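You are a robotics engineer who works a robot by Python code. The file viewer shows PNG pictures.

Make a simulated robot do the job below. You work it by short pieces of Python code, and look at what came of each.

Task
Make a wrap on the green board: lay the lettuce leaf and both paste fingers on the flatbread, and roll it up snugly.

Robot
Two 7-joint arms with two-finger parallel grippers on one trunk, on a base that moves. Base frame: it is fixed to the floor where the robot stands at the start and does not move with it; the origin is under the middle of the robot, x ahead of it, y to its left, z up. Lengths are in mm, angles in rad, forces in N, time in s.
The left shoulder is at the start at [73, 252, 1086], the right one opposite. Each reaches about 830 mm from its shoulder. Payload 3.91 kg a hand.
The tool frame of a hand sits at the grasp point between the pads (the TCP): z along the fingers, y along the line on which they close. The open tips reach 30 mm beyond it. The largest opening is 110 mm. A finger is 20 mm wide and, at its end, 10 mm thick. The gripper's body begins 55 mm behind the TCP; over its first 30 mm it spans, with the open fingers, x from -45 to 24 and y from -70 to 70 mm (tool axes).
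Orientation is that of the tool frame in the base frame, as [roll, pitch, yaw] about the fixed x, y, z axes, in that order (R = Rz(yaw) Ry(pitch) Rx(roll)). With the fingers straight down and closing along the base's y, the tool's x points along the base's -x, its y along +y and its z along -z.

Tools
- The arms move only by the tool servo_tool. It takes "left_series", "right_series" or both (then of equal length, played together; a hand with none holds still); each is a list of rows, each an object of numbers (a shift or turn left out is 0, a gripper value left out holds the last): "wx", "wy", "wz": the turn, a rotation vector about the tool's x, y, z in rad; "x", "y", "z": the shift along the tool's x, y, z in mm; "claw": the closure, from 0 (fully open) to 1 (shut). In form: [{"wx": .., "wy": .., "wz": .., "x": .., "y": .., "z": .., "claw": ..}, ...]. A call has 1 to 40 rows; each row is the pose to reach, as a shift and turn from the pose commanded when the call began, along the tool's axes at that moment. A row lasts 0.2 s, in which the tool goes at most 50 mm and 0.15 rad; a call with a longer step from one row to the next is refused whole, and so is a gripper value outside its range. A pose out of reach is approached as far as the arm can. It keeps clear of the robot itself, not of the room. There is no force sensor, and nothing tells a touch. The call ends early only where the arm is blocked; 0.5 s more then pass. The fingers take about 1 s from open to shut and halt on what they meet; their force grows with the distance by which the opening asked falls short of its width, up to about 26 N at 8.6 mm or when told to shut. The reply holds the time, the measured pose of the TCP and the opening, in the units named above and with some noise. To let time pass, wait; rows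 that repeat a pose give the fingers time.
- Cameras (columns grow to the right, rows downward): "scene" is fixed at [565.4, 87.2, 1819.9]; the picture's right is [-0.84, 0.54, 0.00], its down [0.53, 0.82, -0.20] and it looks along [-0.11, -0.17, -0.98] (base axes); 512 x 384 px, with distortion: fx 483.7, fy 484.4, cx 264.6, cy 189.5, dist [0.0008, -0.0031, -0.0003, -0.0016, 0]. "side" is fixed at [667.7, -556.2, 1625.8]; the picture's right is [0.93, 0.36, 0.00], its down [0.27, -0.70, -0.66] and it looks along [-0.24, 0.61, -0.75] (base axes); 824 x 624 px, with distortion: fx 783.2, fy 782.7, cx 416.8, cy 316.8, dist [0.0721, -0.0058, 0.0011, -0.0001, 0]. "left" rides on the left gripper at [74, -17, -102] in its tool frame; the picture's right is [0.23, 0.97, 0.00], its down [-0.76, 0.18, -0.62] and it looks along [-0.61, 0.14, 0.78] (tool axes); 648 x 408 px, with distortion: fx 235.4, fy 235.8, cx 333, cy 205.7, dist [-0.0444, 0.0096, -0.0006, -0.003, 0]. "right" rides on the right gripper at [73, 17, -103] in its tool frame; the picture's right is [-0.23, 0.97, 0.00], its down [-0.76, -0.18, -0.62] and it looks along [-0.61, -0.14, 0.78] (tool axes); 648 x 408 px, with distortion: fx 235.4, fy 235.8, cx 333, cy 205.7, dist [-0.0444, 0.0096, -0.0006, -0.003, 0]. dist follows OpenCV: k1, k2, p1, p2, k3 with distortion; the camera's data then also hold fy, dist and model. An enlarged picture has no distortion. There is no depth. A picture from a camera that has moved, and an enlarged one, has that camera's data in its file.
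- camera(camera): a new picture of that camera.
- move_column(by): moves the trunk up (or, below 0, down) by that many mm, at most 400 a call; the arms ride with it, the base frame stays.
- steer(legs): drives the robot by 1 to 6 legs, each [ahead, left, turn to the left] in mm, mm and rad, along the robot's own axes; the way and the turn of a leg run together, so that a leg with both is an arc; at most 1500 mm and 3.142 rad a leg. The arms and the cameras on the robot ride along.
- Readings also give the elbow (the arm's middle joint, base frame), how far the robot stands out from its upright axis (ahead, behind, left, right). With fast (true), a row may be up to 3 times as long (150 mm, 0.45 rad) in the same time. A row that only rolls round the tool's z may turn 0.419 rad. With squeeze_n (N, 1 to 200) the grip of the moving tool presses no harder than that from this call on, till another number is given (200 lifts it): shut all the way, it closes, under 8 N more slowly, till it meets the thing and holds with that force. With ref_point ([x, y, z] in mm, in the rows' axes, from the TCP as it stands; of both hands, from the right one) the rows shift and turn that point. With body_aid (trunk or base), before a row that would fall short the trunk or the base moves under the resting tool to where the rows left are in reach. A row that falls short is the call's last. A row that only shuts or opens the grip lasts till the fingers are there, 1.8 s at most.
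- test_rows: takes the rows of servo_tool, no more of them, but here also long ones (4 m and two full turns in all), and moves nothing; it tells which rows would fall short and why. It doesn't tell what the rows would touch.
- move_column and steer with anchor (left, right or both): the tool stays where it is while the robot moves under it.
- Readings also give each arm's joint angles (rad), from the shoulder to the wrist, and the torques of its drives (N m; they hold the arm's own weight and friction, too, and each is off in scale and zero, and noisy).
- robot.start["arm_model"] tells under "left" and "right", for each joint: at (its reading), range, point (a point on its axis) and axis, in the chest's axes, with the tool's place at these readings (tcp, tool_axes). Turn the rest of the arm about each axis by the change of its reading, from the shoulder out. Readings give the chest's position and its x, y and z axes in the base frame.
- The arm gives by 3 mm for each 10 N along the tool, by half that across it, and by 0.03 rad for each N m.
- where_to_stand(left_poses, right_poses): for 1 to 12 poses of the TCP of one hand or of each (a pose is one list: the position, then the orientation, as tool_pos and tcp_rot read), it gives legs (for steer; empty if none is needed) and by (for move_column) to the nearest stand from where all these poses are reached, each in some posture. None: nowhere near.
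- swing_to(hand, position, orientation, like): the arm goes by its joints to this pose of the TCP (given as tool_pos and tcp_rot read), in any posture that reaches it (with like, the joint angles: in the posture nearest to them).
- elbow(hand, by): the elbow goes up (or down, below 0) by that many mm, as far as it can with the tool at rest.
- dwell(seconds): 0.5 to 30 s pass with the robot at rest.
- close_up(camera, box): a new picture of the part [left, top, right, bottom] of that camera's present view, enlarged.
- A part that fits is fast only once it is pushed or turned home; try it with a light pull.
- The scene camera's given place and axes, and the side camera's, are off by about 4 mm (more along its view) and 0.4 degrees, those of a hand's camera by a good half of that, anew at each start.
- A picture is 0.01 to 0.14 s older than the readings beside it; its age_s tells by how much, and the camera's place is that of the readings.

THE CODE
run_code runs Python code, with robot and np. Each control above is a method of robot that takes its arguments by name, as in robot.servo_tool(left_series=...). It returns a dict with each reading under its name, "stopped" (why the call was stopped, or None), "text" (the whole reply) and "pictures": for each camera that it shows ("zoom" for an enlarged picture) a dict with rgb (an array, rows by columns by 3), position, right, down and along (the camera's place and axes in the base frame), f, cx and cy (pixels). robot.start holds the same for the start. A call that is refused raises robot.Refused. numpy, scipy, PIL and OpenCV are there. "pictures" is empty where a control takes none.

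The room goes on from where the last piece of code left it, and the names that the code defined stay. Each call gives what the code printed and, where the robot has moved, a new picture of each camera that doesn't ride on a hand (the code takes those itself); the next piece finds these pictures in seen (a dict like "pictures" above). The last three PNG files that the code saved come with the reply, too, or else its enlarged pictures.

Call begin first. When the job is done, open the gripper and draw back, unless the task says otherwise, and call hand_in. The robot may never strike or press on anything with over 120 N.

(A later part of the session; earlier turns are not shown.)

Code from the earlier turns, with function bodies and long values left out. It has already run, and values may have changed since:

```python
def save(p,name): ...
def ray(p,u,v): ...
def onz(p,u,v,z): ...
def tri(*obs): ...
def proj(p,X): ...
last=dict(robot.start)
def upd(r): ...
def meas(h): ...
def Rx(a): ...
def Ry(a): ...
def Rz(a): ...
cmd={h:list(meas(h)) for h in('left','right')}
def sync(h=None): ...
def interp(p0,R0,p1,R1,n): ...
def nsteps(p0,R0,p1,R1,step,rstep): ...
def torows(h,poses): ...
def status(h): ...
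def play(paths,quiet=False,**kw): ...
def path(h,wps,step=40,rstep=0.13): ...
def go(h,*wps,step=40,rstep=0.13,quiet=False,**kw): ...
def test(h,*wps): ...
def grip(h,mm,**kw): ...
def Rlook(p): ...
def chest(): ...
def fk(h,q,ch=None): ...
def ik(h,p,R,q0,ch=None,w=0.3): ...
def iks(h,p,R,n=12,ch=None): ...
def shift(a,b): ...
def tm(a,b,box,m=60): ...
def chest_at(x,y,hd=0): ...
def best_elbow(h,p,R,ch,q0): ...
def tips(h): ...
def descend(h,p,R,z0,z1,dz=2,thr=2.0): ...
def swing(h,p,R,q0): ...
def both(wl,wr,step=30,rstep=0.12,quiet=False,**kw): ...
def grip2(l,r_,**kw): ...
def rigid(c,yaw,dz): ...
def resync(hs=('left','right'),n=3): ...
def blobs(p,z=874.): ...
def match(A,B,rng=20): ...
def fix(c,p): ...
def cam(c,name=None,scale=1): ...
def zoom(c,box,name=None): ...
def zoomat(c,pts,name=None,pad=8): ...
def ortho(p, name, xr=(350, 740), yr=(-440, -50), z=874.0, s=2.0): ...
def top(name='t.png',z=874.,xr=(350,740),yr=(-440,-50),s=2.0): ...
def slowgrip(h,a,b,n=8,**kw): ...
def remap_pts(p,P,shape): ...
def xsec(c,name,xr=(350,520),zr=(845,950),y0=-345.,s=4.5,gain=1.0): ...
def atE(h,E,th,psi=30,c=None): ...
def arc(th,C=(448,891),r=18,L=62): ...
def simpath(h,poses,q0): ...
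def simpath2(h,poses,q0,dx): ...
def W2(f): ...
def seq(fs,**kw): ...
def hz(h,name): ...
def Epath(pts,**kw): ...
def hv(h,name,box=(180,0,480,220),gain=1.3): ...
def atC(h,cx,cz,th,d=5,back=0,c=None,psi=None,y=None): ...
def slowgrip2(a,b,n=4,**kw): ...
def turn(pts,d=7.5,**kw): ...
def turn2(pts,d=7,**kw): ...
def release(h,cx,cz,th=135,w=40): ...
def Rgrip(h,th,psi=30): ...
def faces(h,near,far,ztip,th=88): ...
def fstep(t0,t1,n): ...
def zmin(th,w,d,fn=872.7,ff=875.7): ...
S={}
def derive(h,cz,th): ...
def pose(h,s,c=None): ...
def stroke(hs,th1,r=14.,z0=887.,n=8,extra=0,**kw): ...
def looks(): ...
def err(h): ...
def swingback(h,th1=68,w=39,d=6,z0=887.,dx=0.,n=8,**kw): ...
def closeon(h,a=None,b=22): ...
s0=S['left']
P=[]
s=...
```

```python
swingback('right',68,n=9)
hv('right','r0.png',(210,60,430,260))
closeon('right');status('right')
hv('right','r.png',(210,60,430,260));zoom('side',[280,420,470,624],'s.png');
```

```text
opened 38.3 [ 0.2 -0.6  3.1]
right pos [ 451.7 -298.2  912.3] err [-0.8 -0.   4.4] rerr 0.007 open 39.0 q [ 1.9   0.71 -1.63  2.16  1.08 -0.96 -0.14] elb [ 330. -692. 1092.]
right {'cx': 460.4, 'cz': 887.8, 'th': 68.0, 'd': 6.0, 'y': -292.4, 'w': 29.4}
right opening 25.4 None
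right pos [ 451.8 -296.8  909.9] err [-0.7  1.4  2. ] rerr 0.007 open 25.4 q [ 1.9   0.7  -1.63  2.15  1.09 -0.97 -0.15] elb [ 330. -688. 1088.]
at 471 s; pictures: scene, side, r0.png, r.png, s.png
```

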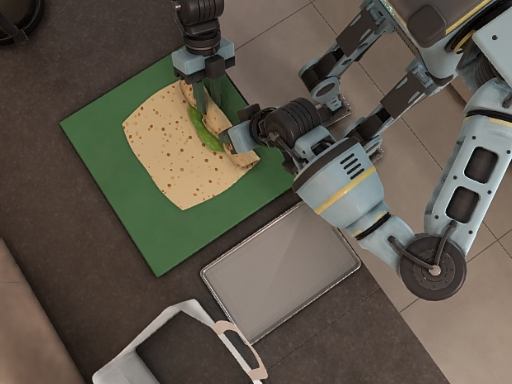

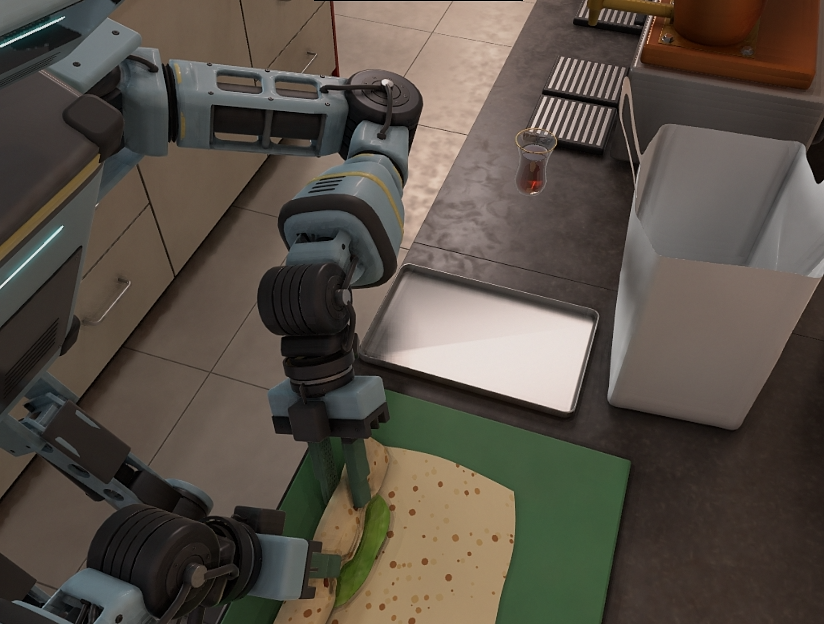

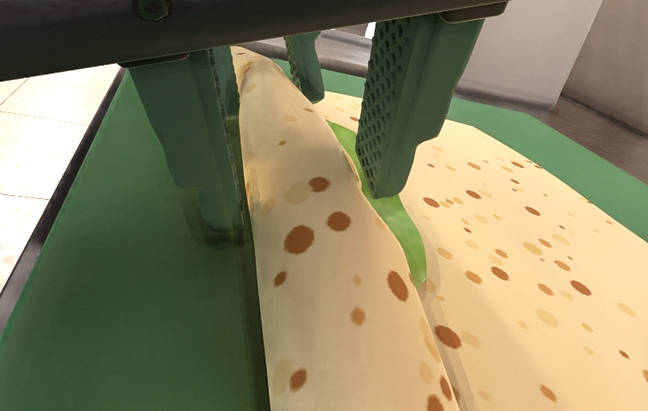

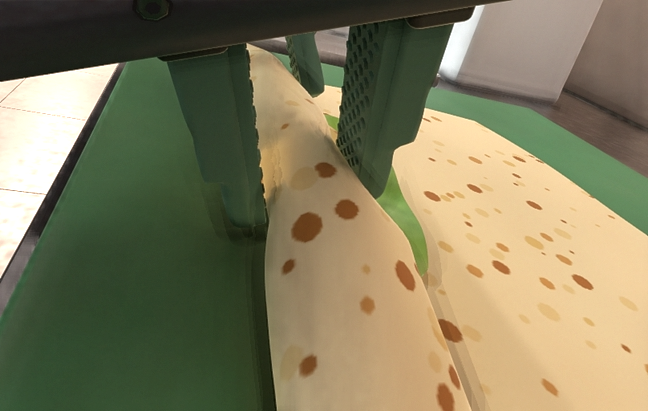

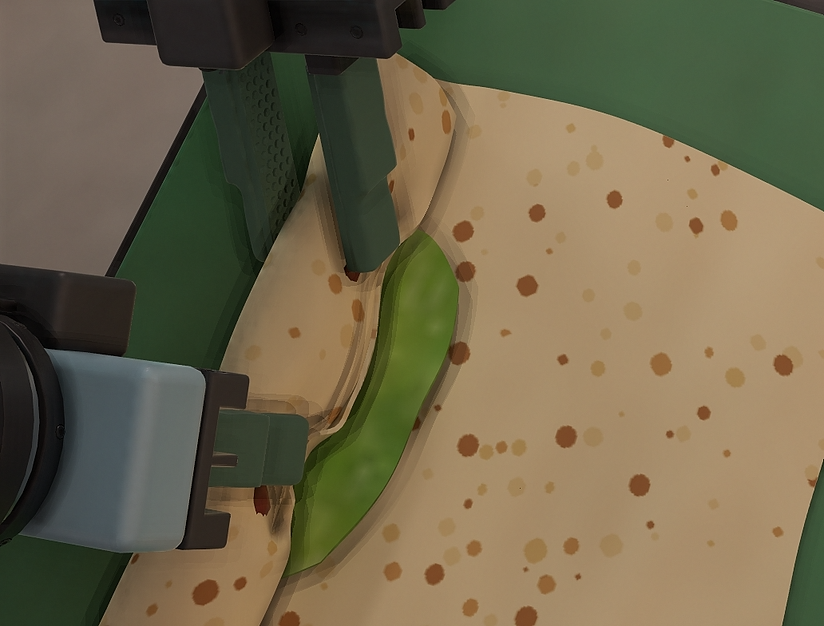

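```python
_z=zmin
def zmin(th,w,d,fn=872.2,ff=874.5): return _z(th,w,d,fn,ff)
stroke(('left','right'),122,n=11,squeeze_n=3)
def looks():
    hv('left','l.png',(215,0,465,250)); hv('right','r.png',(195,0,445,250));zoom('side',[280,420,470,624],'s.png')
looks()
```

```text
left pos [ 483.3 -199.1  912.9] err [ 0.7 -0.5  4. ] rerr 0.005 open 26.5 q [ 1.77  0.45 -1.38  1.42  2.03 -1.46 -0.47] elb [ 362.  127. 1052.]
right pos [ 487.5 -296.1  912.4] err [2.2 0.8 3.6] rerr 0.014 open 25.9 q [ 1.87  0.44 -1.52  1.36  2.15 -1.45 -0.62] elb [ 373. -611. 1074.]
left {'cx': 471.3, 'cz': 890.5, 'th': 122.0, 'd': 6.0, 'y': -204.5, 'w': 29.2}
right {'cx': 473.6, 'cz': 890.4, 'th': 122.0, 'd': 6.0, 'y': -292.4, 'w': 29.4}
at 473 s; pictures: scene, side, l.png, r.png, s.png
```

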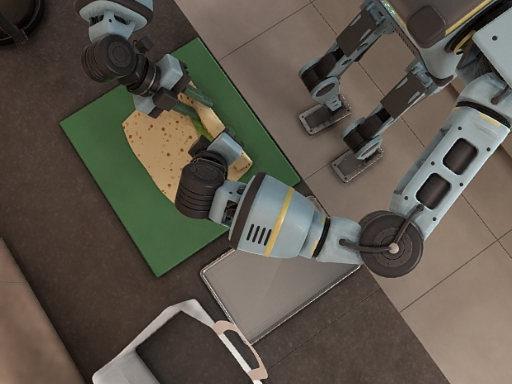

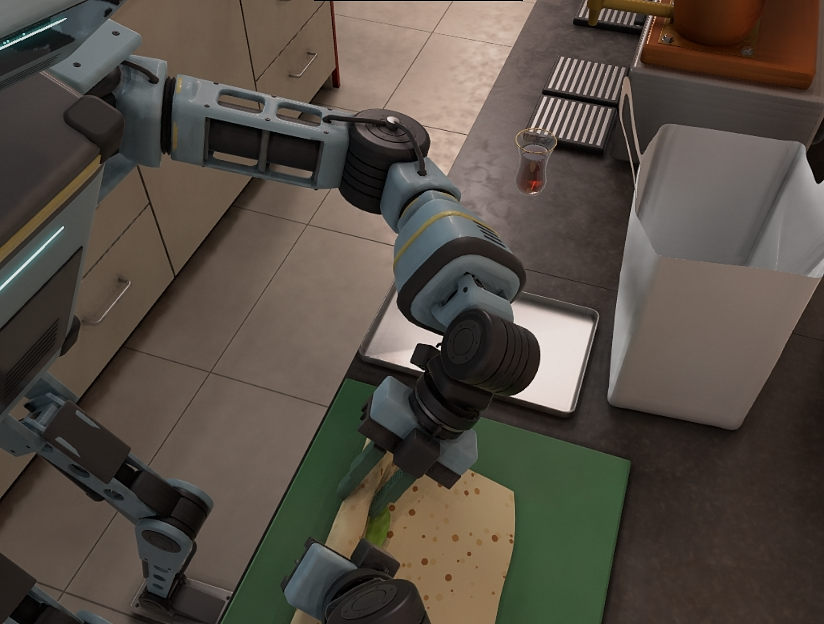

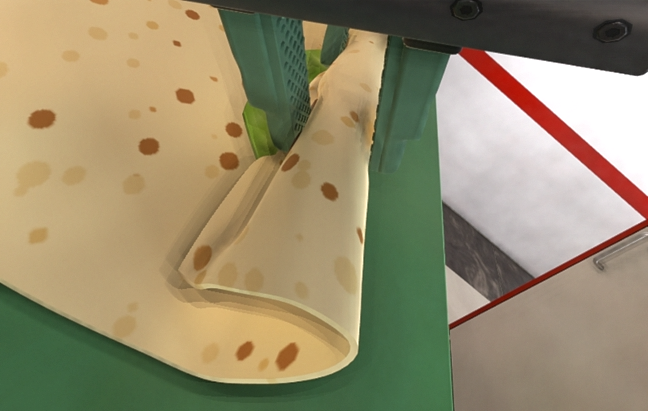

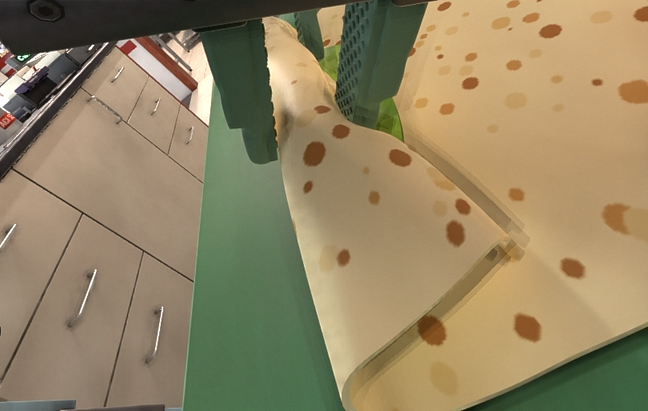

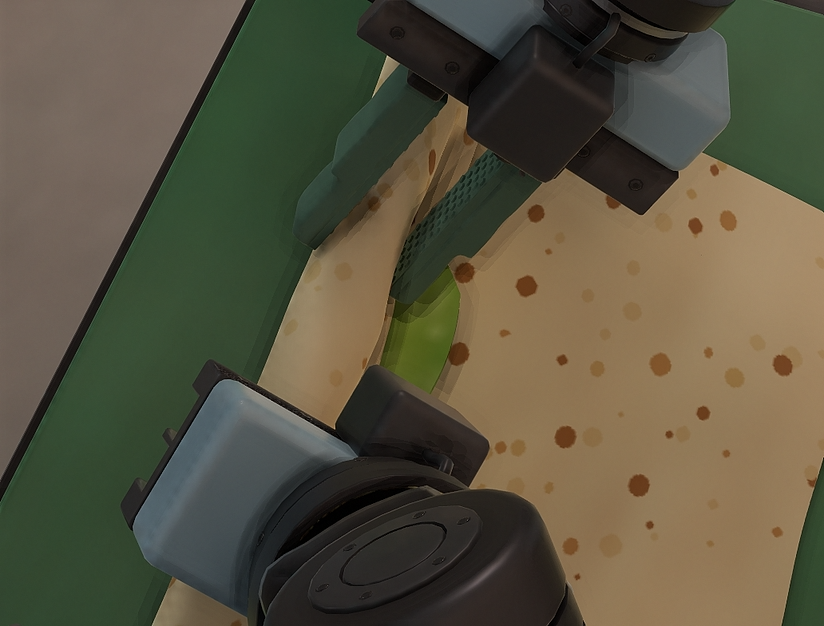

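```python
def moveS(h,n=4,w=None,z0=887.,quiet=False,**to):
    s0=dict(S[h]);P=[];w_=last[h+'_opening'] if w is None else w
    for t in np.linspace(0,1,n+1)[1:]:
        s=dict(s0)
        for k,v in to.items(): s[k]=s0[k]+(v-s0[k])*t
        s['cz']=max(s0['cz']+(z0-s0['cz'])*min(1,2*t),zmin(s['th'],w_,s['d']))
        P.append(pose(h,s,None if w is None else 1-w/110))
    S[h]=s;play({h:P},quiet=quiet)
swingback('left',92,w=40,n=5)
hv('left','l0.png',(215,0,465,250))
moveS('left',n=4,y=-184)
hv('left','l.png',(215,0,465,250));zoom('side',[280,420,470,624],'s.png');
```

```text
opened 38.5 [-3.  -1.6  4.6]
left pos [ 470.6 -199.4  908.9] err [-1.3 -0.2  0.2] rerr 0.002 open 39.6 q [ 1.82  0.6  -1.44  1.86  1.57 -1.16 -0.3 ] elb [ 346.  170. 1064.]
left {'cx': 471.3, 'cz': 887.0, 'th': 92.0, 'd': 6.0, 'y': -204.5, 'w': 29.2}
left pos [ 469.6 -178.8  907.9] err [-2.3 -0.1 -0.8] rerr 0.004 open 39.2 q [ 1.81  0.66 -1.43  1.88  1.59 -1.17 -0.35] elb [ 337.  187. 1066.]
at 477 s; pictures: scene, side, l0.png, l.png, s.png
```

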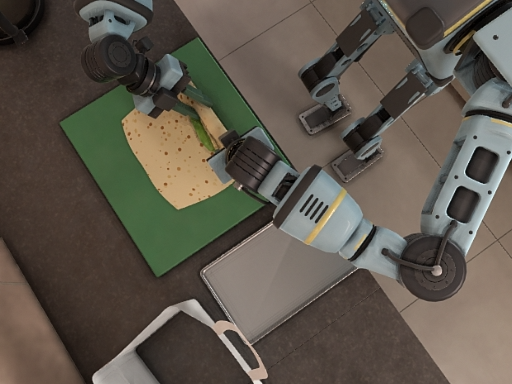

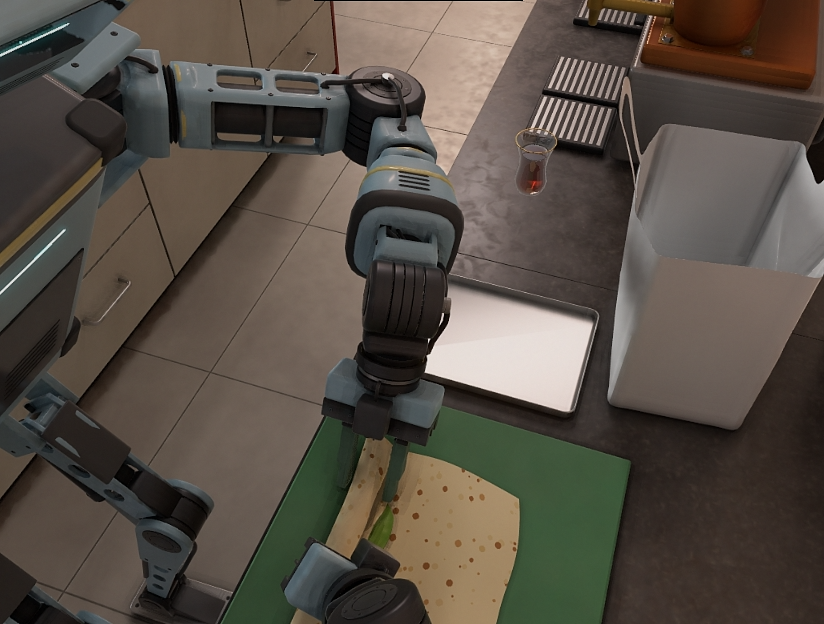

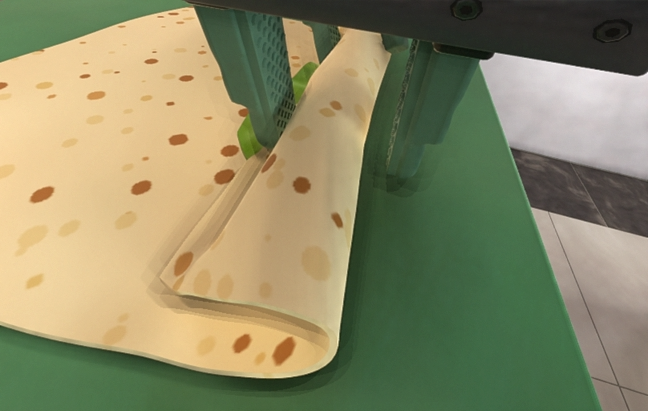

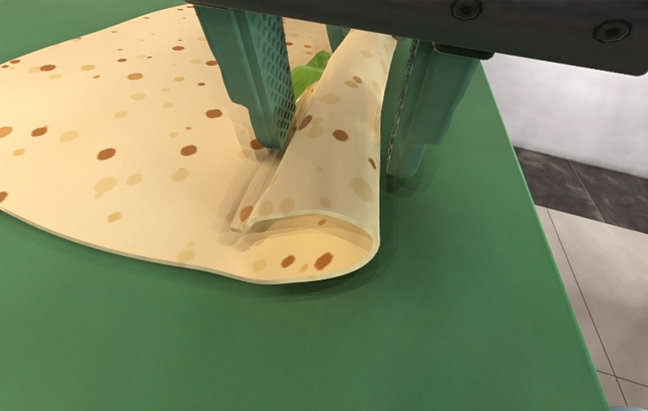

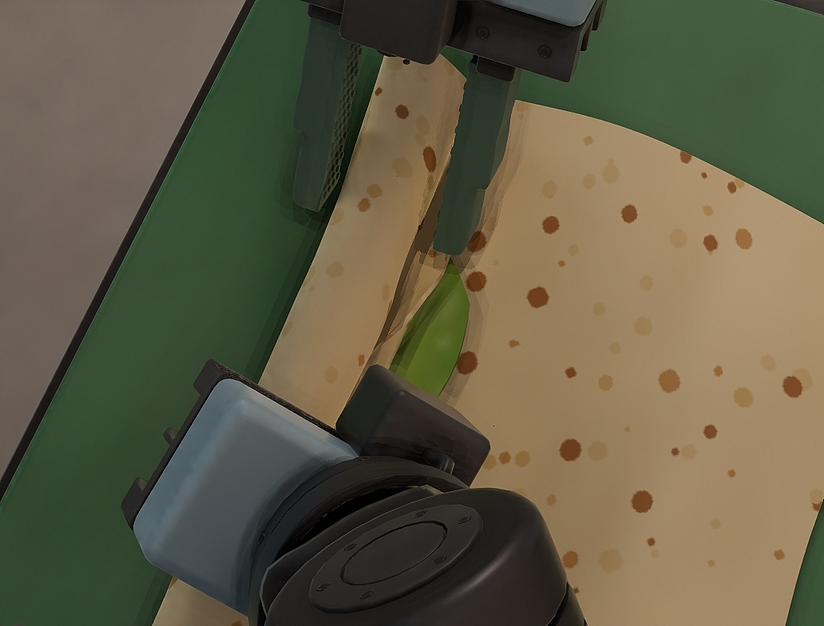

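```python
def zmin(th,w,d,fn=872.5,ff=875.5):
    t=np.radians(th);c,s=np.cos(t),np.sin(t)
    near=(d+3.5)*s+((w/2+10) if c>0 else w/2)*c
    far =(d+3.5)*s-((w/2+10) if c<0 else w/2)*c
    return max(fn+near,ff+far)
moveS('left',n=5,th=68,d=2.5,cx=472)
closeon('left');status('left')
hv('left','l.png',(215,0,465,250))
swingback('right',92,w=40,d=2.5,n=5)
hv('right','r.png',(195,0,445,250));zoom('side',[280,420,470,624],'s.png');
```

```text
left pos [ 462.7 -178.6  911.1] err [ 0.4  0.7 -1.4] rerr 0.007 open 39.3 q [ 1.8   0.73 -1.5   2.16  1.04 -1.07 -0.12] elb [ 322.  205. 1068.]
left opening 22.7 None
left pos [ 462.3 -178.9  911.4] err [-0.   0.4 -1.1] rerr 0.005 open 22.7 q [ 1.8   0.73 -1.5   2.17  1.03 -1.08 -0.12] elb [ 322.  210. 1066.]
opened 39.4 [ 0.4 -0.2 -1.9]
right pos [ 473.7 -296.   912.4] err [-1.   1.6  0.2] rerr 0.007 open 39.4 q [ 1.93  0.61 -1.57  1.82  1.71 -1.1  -0.46] elb [ 352. -663. 1097.]
right {'cx': 473.6, 'cz': 887.0, 'th': 92.0, 'd': 2.5, 'y': -292.4, 'w': 29.4}
at 488 s; pictures: scene, side, l.png, r.png, s.png
```

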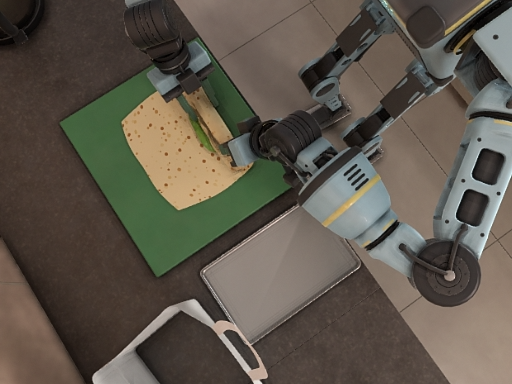

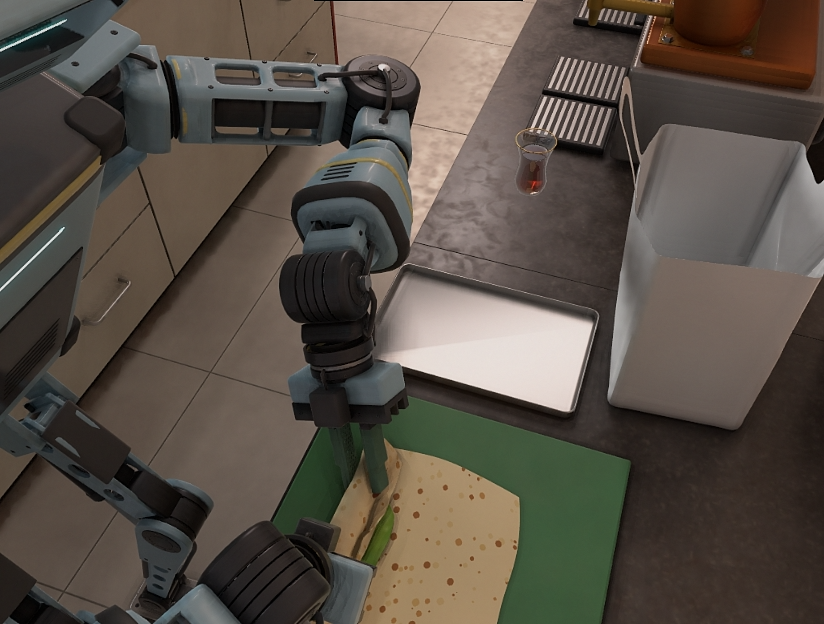

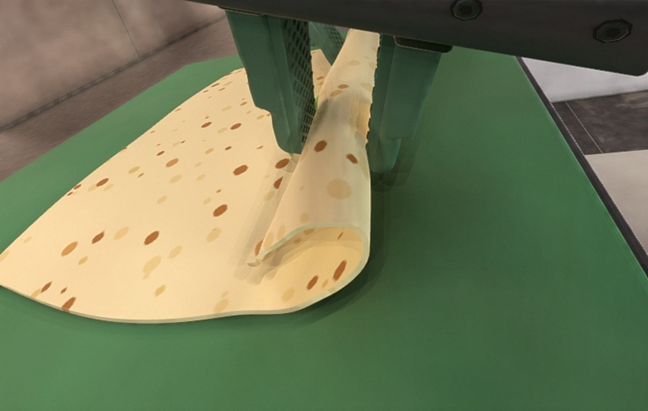

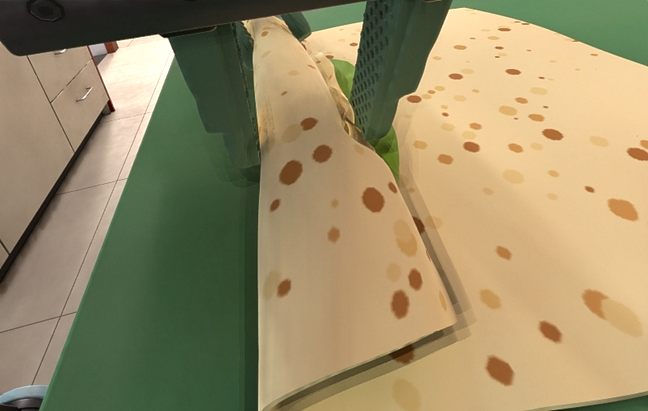

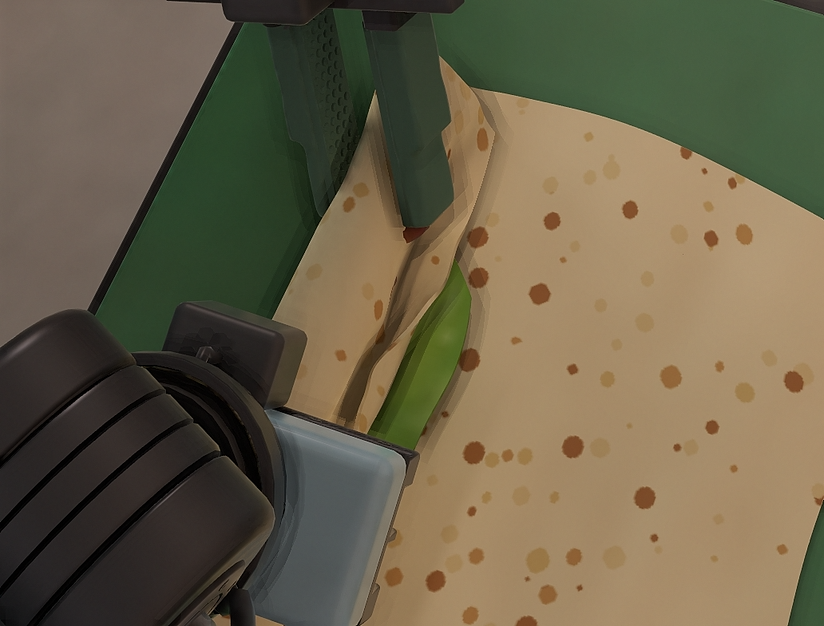

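```python
slowgrip('left',22,12,3,squeeze_n=3)
moveS('right',n=4,y=-312,cx=476)
hv('right','r0.png',(195,0,445,250))
moveS('right',n=5,th=68)
closeon('right',b=12);status('right')
hv('right','r.png',(195,0,445,250));zoom('side',[280,420,470,624],'s.png');
```

```text
left opening 22.8 None
right pos [ 478.2 -316.9  912.4] err [1.1 0.3 0.2] rerr 0.007 open 39.4 q [ 1.92  0.66 -1.56  1.82  1.72 -1.11 -0.5 ] elb [ 340. -675. 1092.]
right pos [ 468.  -315.9  911. ] err [ 1.2  1.9 -1.5] rerr 0.007 open 39.4 q [ 1.93  0.76 -1.64  2.13  1.14 -0.93 -0.22] elb [ 322. -706. 1093.]
right opening 25.9 None
right pos [ 468.  -315.4  911.2] err [ 1.2  2.4 -1.3] rerr 0.005 open 25.9 q [ 1.93  0.76 -1.64  2.13  1.15 -0.93 -0.22] elb [ 321. -701. 1092.]
at 494 s; pictures: scene, side, r0.png, r.png, s.png
```

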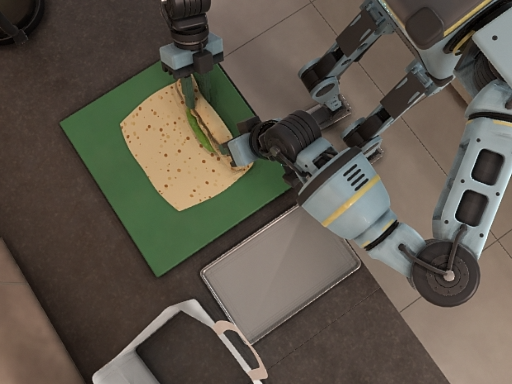

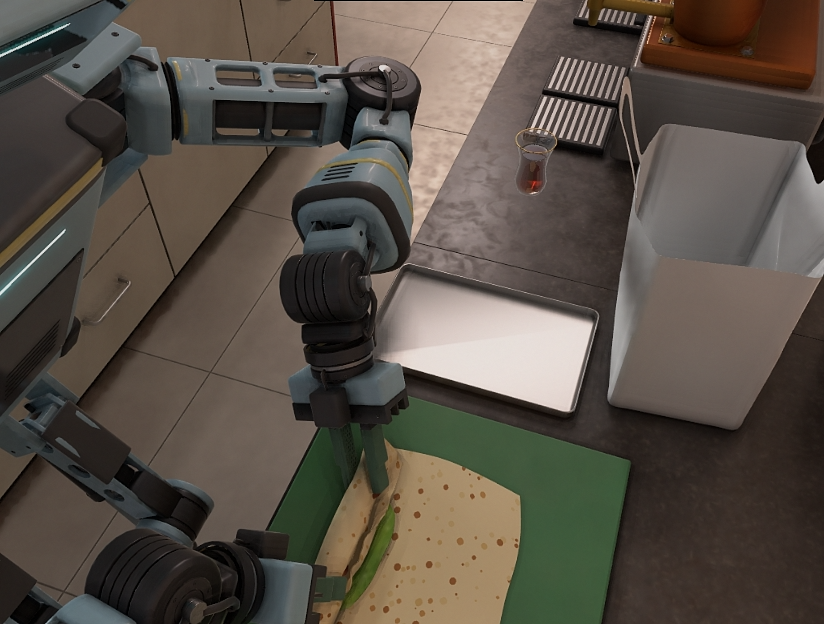

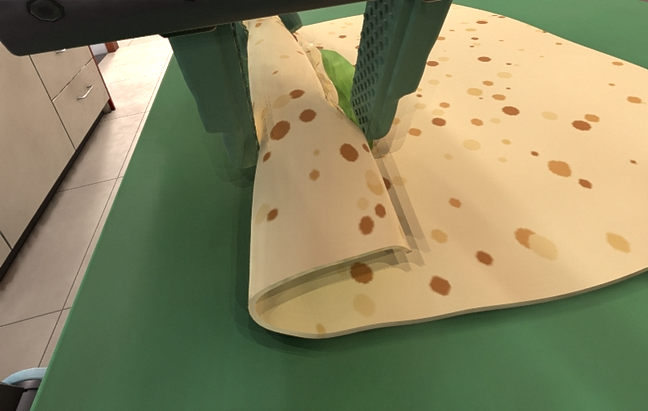

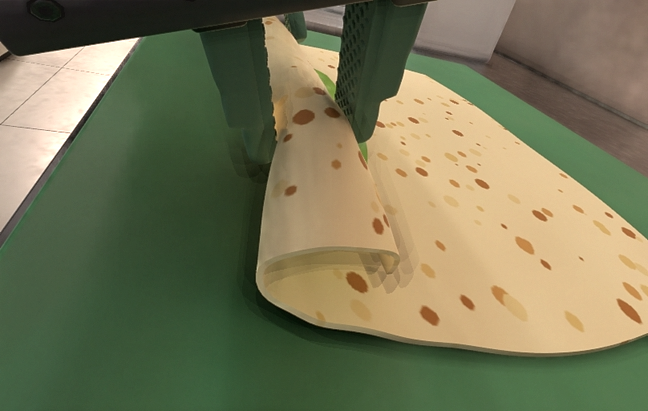

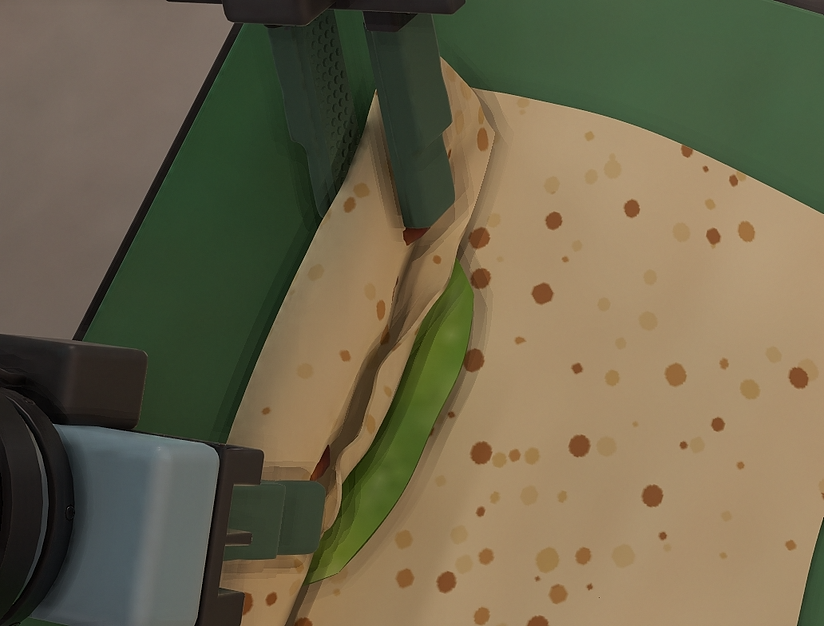

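```python
stroke(('left','right'),122,n=11,squeeze_n=3);looks()
```

```text
left pos [ 498.3 -177.6  913.4] err [ 0.   0.4 -0.2] rerr 0.006 open 23.0 q [ 1.8   0.47 -1.4   1.37  2.06 -1.49 -0.53] elb [ 360.  131. 1059.]
right pos [ 502.9 -316.2  913.9] err [ 0.1  0.3 -0.5] rerr 0.008 open 25.6 q [ 1.9   0.44 -1.55  1.29  2.19 -1.49 -0.68] elb [ 373. -614. 1083.]
left {'cx': 485.2, 'cz': 892.2, 'th': 122.0, 'd': 2.5, 'y': -184.0, 'w': 29.2}
right {'cx': 489.2, 'cz': 893.0, 'th': 122.0, 'd': 2.5, 'y': -312.0, 'w': 29.4}
at 497 s; pictures: scene, side, l.png, r.png, s.png
```

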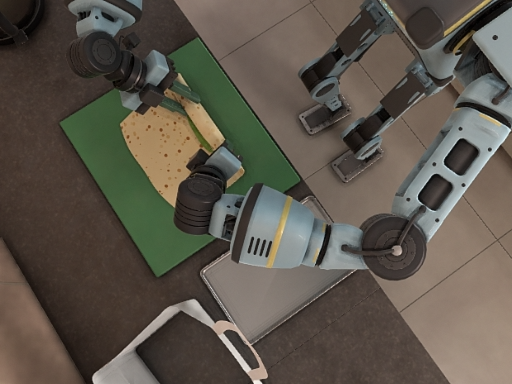

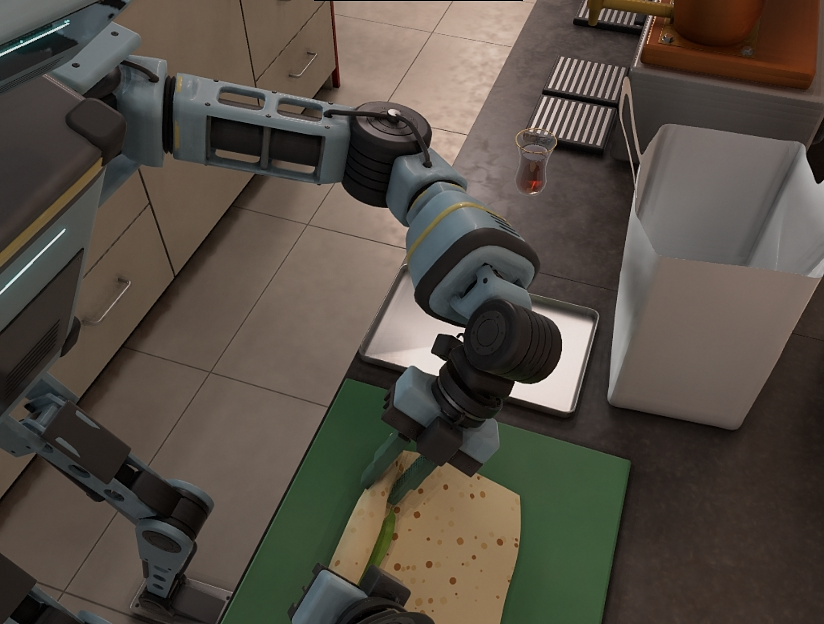

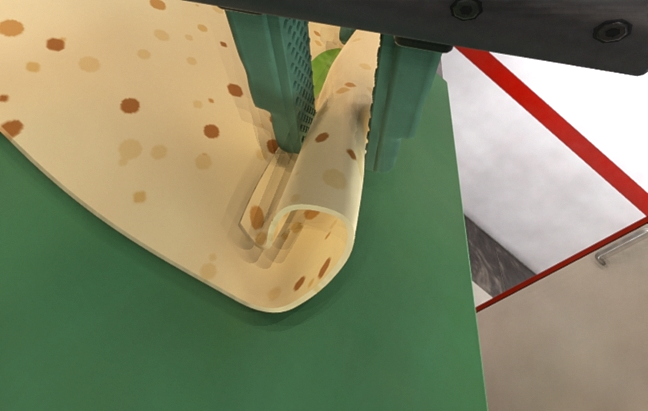

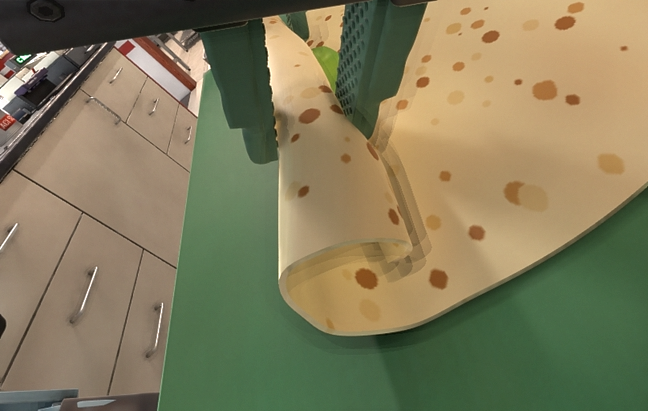

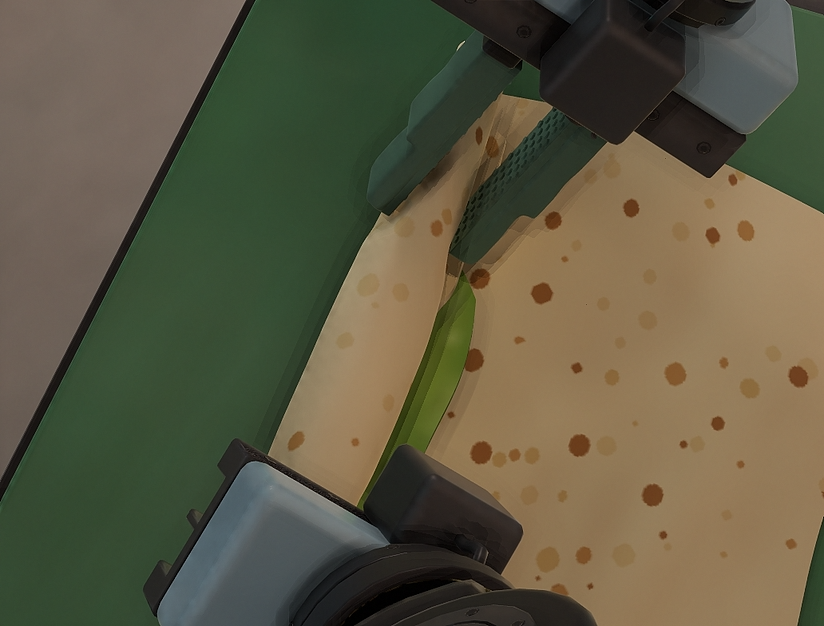

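```python
swingback('left',68,w=38,d=2.5,n=9,dx=0)
hv('left','l0.png',(215,0,465,250))
closeon('left',b=12)
swingback('right',68,w=40,d=2.5,n=9,dx=0)
hv('right','r0.png',(195,0,445,250))
closeon('right',b=12);zoom('side',[280,420,470,624],'s.png');
```

```text
opened 37.9 [-0.8  0.6 -0.3]
left pos [ 474.6 -179.4  913. ] err [-0.9 -0.1  0.7] rerr 0.008 open 38.1 q [ 1.81  0.72 -1.5   2.12  1.07 -1.06 -0.15] elb [ 325.  203. 1069.]
left {'cx': 485.2, 'cz': 888.9, 'th': 68.0, 'd': 2.5, 'y': -184.0, 'w': 29.2}
left opening 23.8 None
opened 39.5 [ 1.3  0.5 -1.4]
right pos [ 481.  -318.6  912.9] err [ 1.  -0.8  0.2] rerr 0.007 open 39.5 q [ 1.95  0.74 -1.66  2.08  1.19 -0.91 -0.27] elb [ 323. -701. 1101.]
right {'cx': 489.2, 'cz': 889.3, 'th': 68.0, 'd': 2.5, 'y': -312.0, 'w': 29.4}
right opening 27.0 None
at 512 s; pictures: scene, side, l0.png, r0.png, s.png
```

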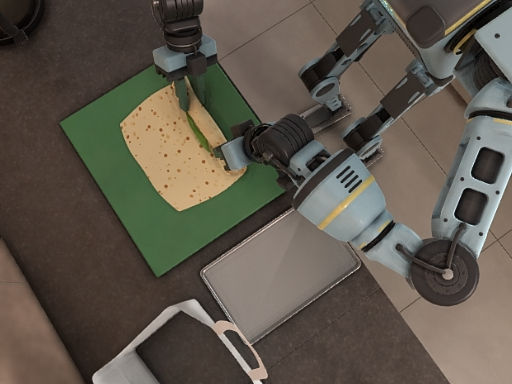

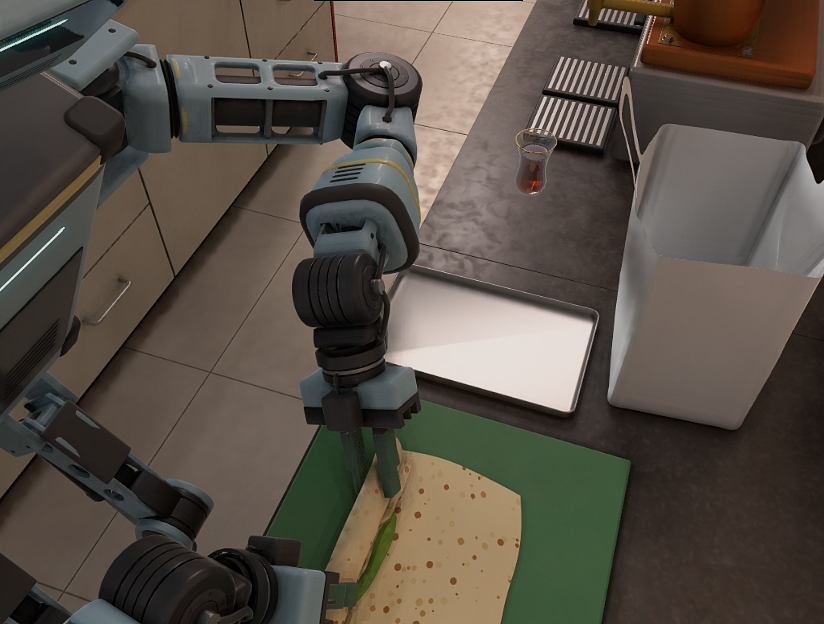

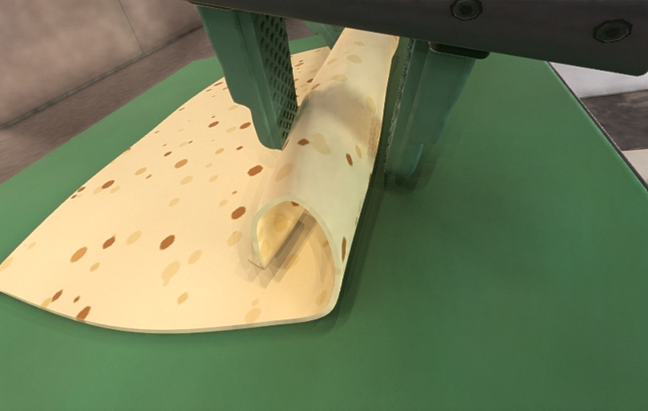

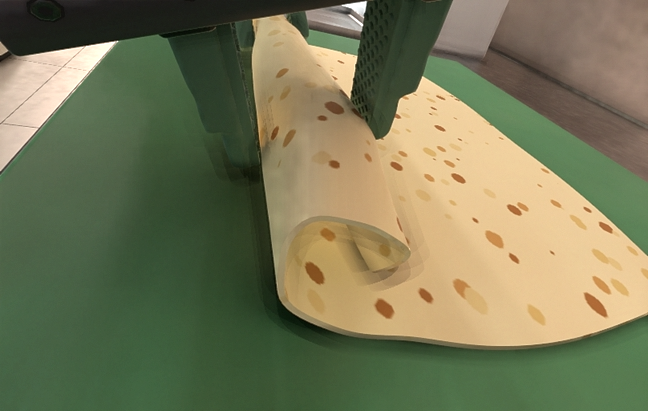

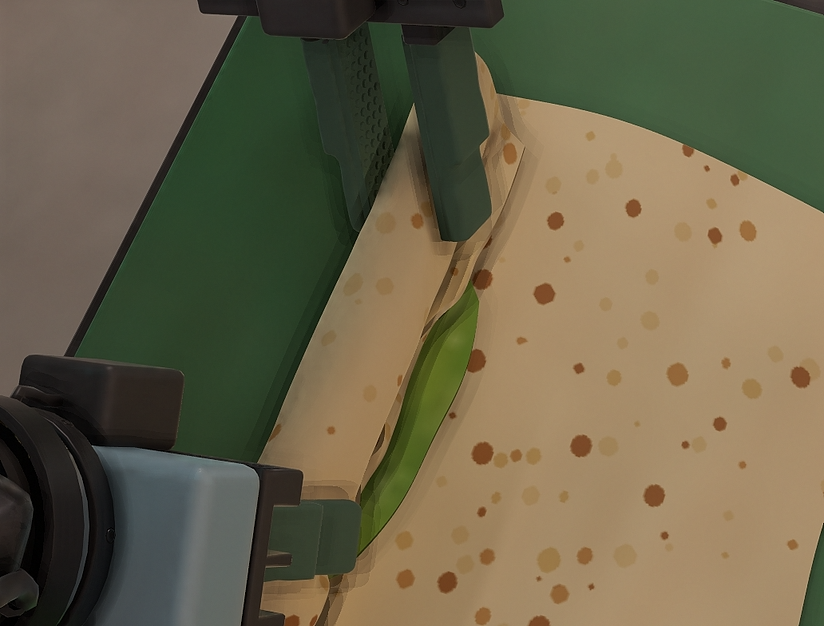

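```python
stroke(('left','right'),126,n=12,squeeze_n=3);looks()
```

```text
left pos [ 512.7 -177.5  912.9] err [-1.2  0.5 -1. ] rerr 0.009 open 23.2 q [ 1.8   0.41 -1.39  1.21  2.11 -1.58 -0.58] elb [ 372.  111. 1056.]
right pos [ 518.2 -315.9  915.7] err [-0.2  0.6  0.9] rerr 0.002 open 25.8 q [ 1.9   0.37 -1.56  1.13  2.23 -1.59 -0.72] elb [ 380. -592. 1082.]
left {'cx': 499.4, 'cz': 893.5, 'th': 126.0, 'd': 2.5, 'y': -184.0, 'w': 29.2}
right {'cx': 503.4, 'cz': 894.5, 'th': 126.0, 'd': 2.5, 'y': -312.0, 'w': 29.4}
at 515 s; pictures: scene, side, l.png, r.png, s.png
```

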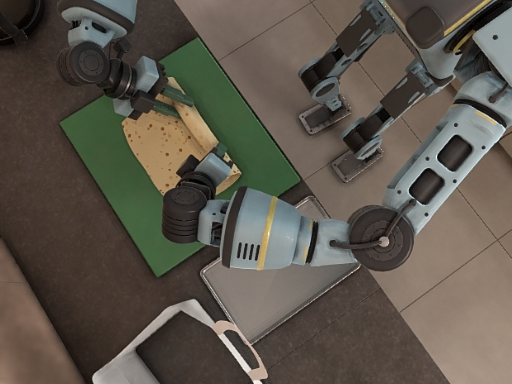

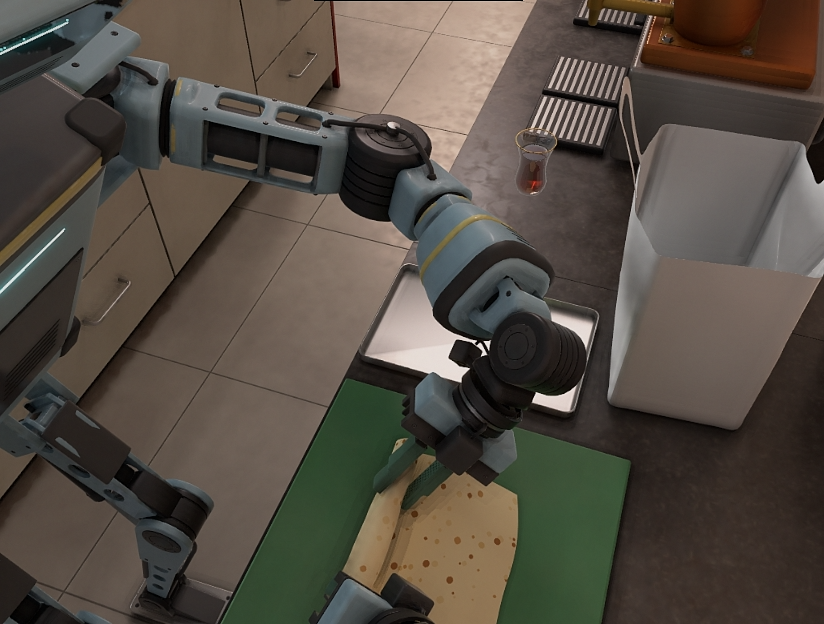

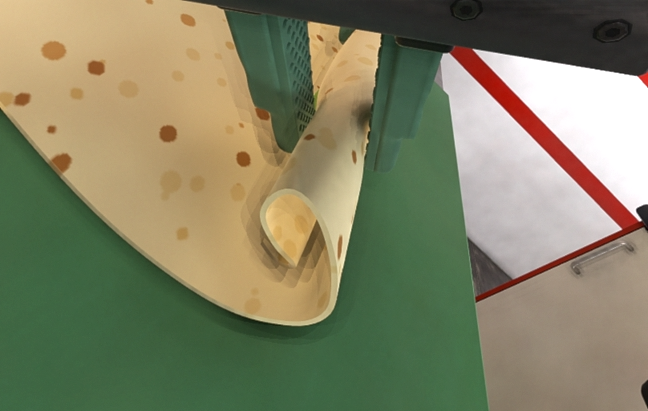

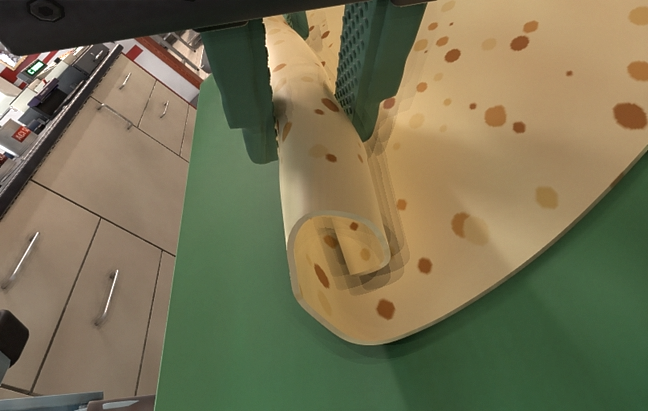

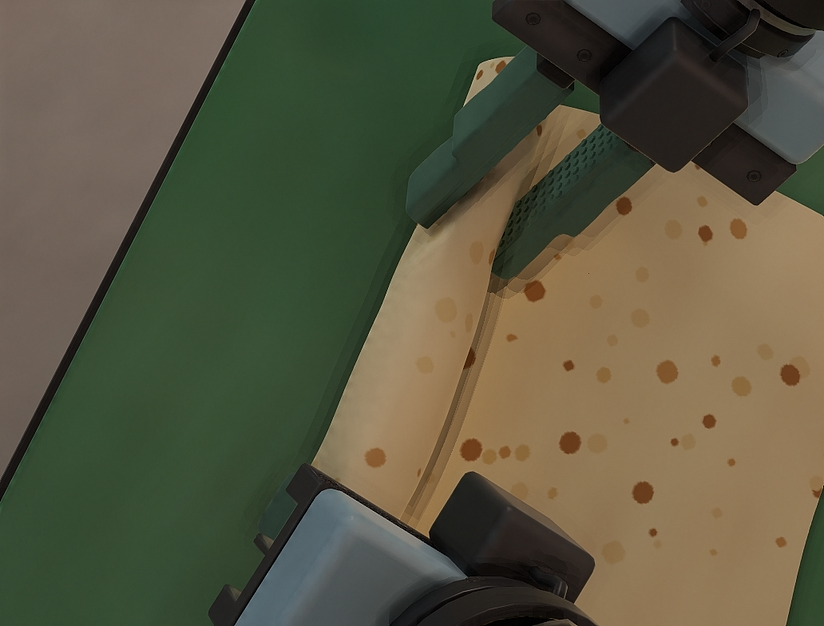

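```python
swingback('left',68,w=40,d=2.5,n=9,dx=0,z0=888)
hv('left','l0.png',(215,0,465,250))
closeon('left',b=12)
swingback('right',68,w=42,d=2.5,n=9,dx=0,z0=888)
hv('right','r0.png',(195,0,445,250))
closeon('right',b=12);zoom('side',[300,420,490,624],'s.png');
```

```text
opened 40.1 [-0.8 -0.1 -0.7]
left pos [ 487.9 -177.9  913. ] err [-1.8  1.4  0.3] rerr 0.002 open 40.1 q [ 1.84  0.71 -1.53  2.08  1.09 -1.02 -0.18] elb [ 328.  200. 1074.]
left {'cx': 499.4, 'cz': 889.3, 'th': 68.0, 'd': 2.5, 'y': -184.0, 'w': 29.2}
left opening 26.3 None
opened 41.5 [ 1.8  0.2 -0.5]
right pos [ 495.  -316.6  913.8] err [0.8 1.2 0.8] rerr 0.003 open 41.5 q [ 1.98  0.73 -1.68  2.03  1.22 -0.87 -0.3 ] elb [ 330. -695. 1110.]
right {'cx': 503.4, 'cz': 889.7, 'th': 68.0, 'd': 2.5, 'y': -312.0, 'w': 29.4}
right opening 31.6 None
at 525 s; pictures: scene, side, l0.png, r0.png, s.png
```

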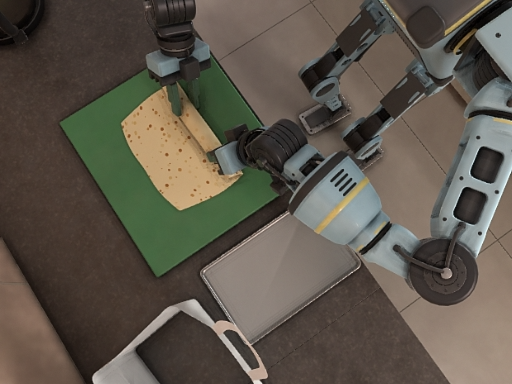

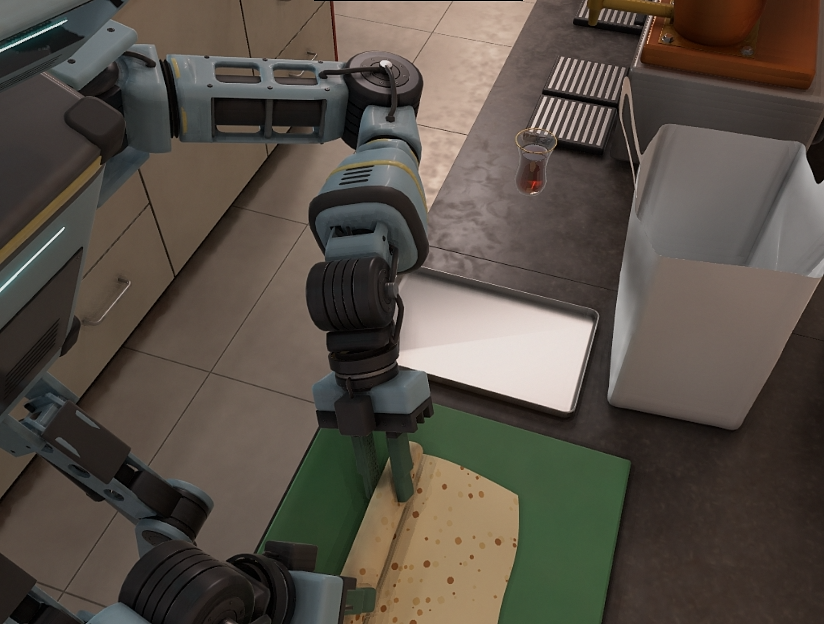

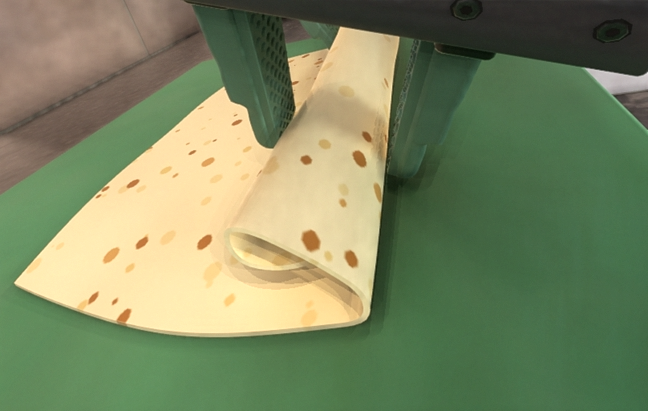

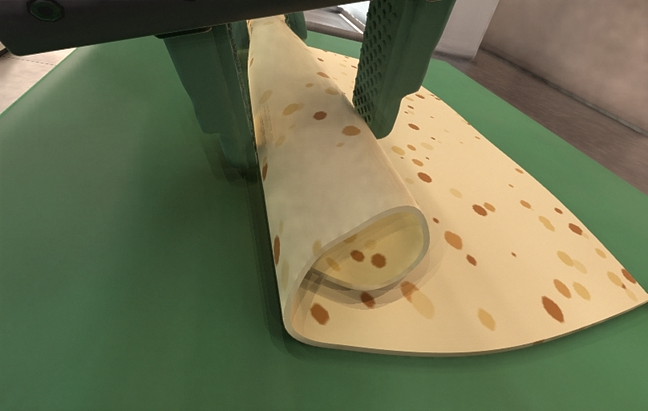

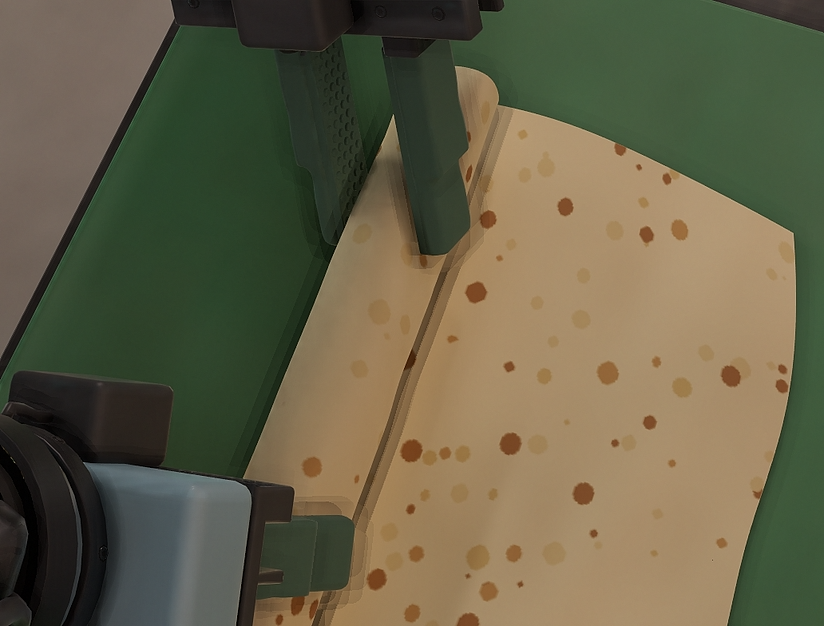

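```python
stroke(('left','right'),124,r=15,z0=889,n=12,squeeze_n=3)
hv('left','l.png',(215,0,465,250)); hv('right','r.png',(195,0,445,250));zoom('side',[300,420,490,624],'s.png');
```

```text
left pos [ 527.3 -179.1  914.3] err [-0.6 -1.1 -0.2] rerr 0.008 open 15.3 q [ 1.83  0.39 -1.42  1.16  2.11 -1.57 -0.62] elb [ 375.  107. 1066.]
right pos [ 533.2 -316.2  917.8] err [0.9 0.3 1.7] rerr 0.006 open 19.2 q [ 1.92  0.35 -1.58  1.07  2.23 -1.58 -0.77] elb [ 380. -583. 1090.]
left {'cx': 514.0, 'cz': 893.7, 'th': 124.0, 'd': 2.5, 'y': -184.0, 'w': 29.2}
right {'cx': 518.0, 'cz': 895.2, 'th': 124.0, 'd': 2.5, 'y': -312.0, 'w': 29.4}
at 528 s; pictures: scene, side, l.png, r.png, s.png
```

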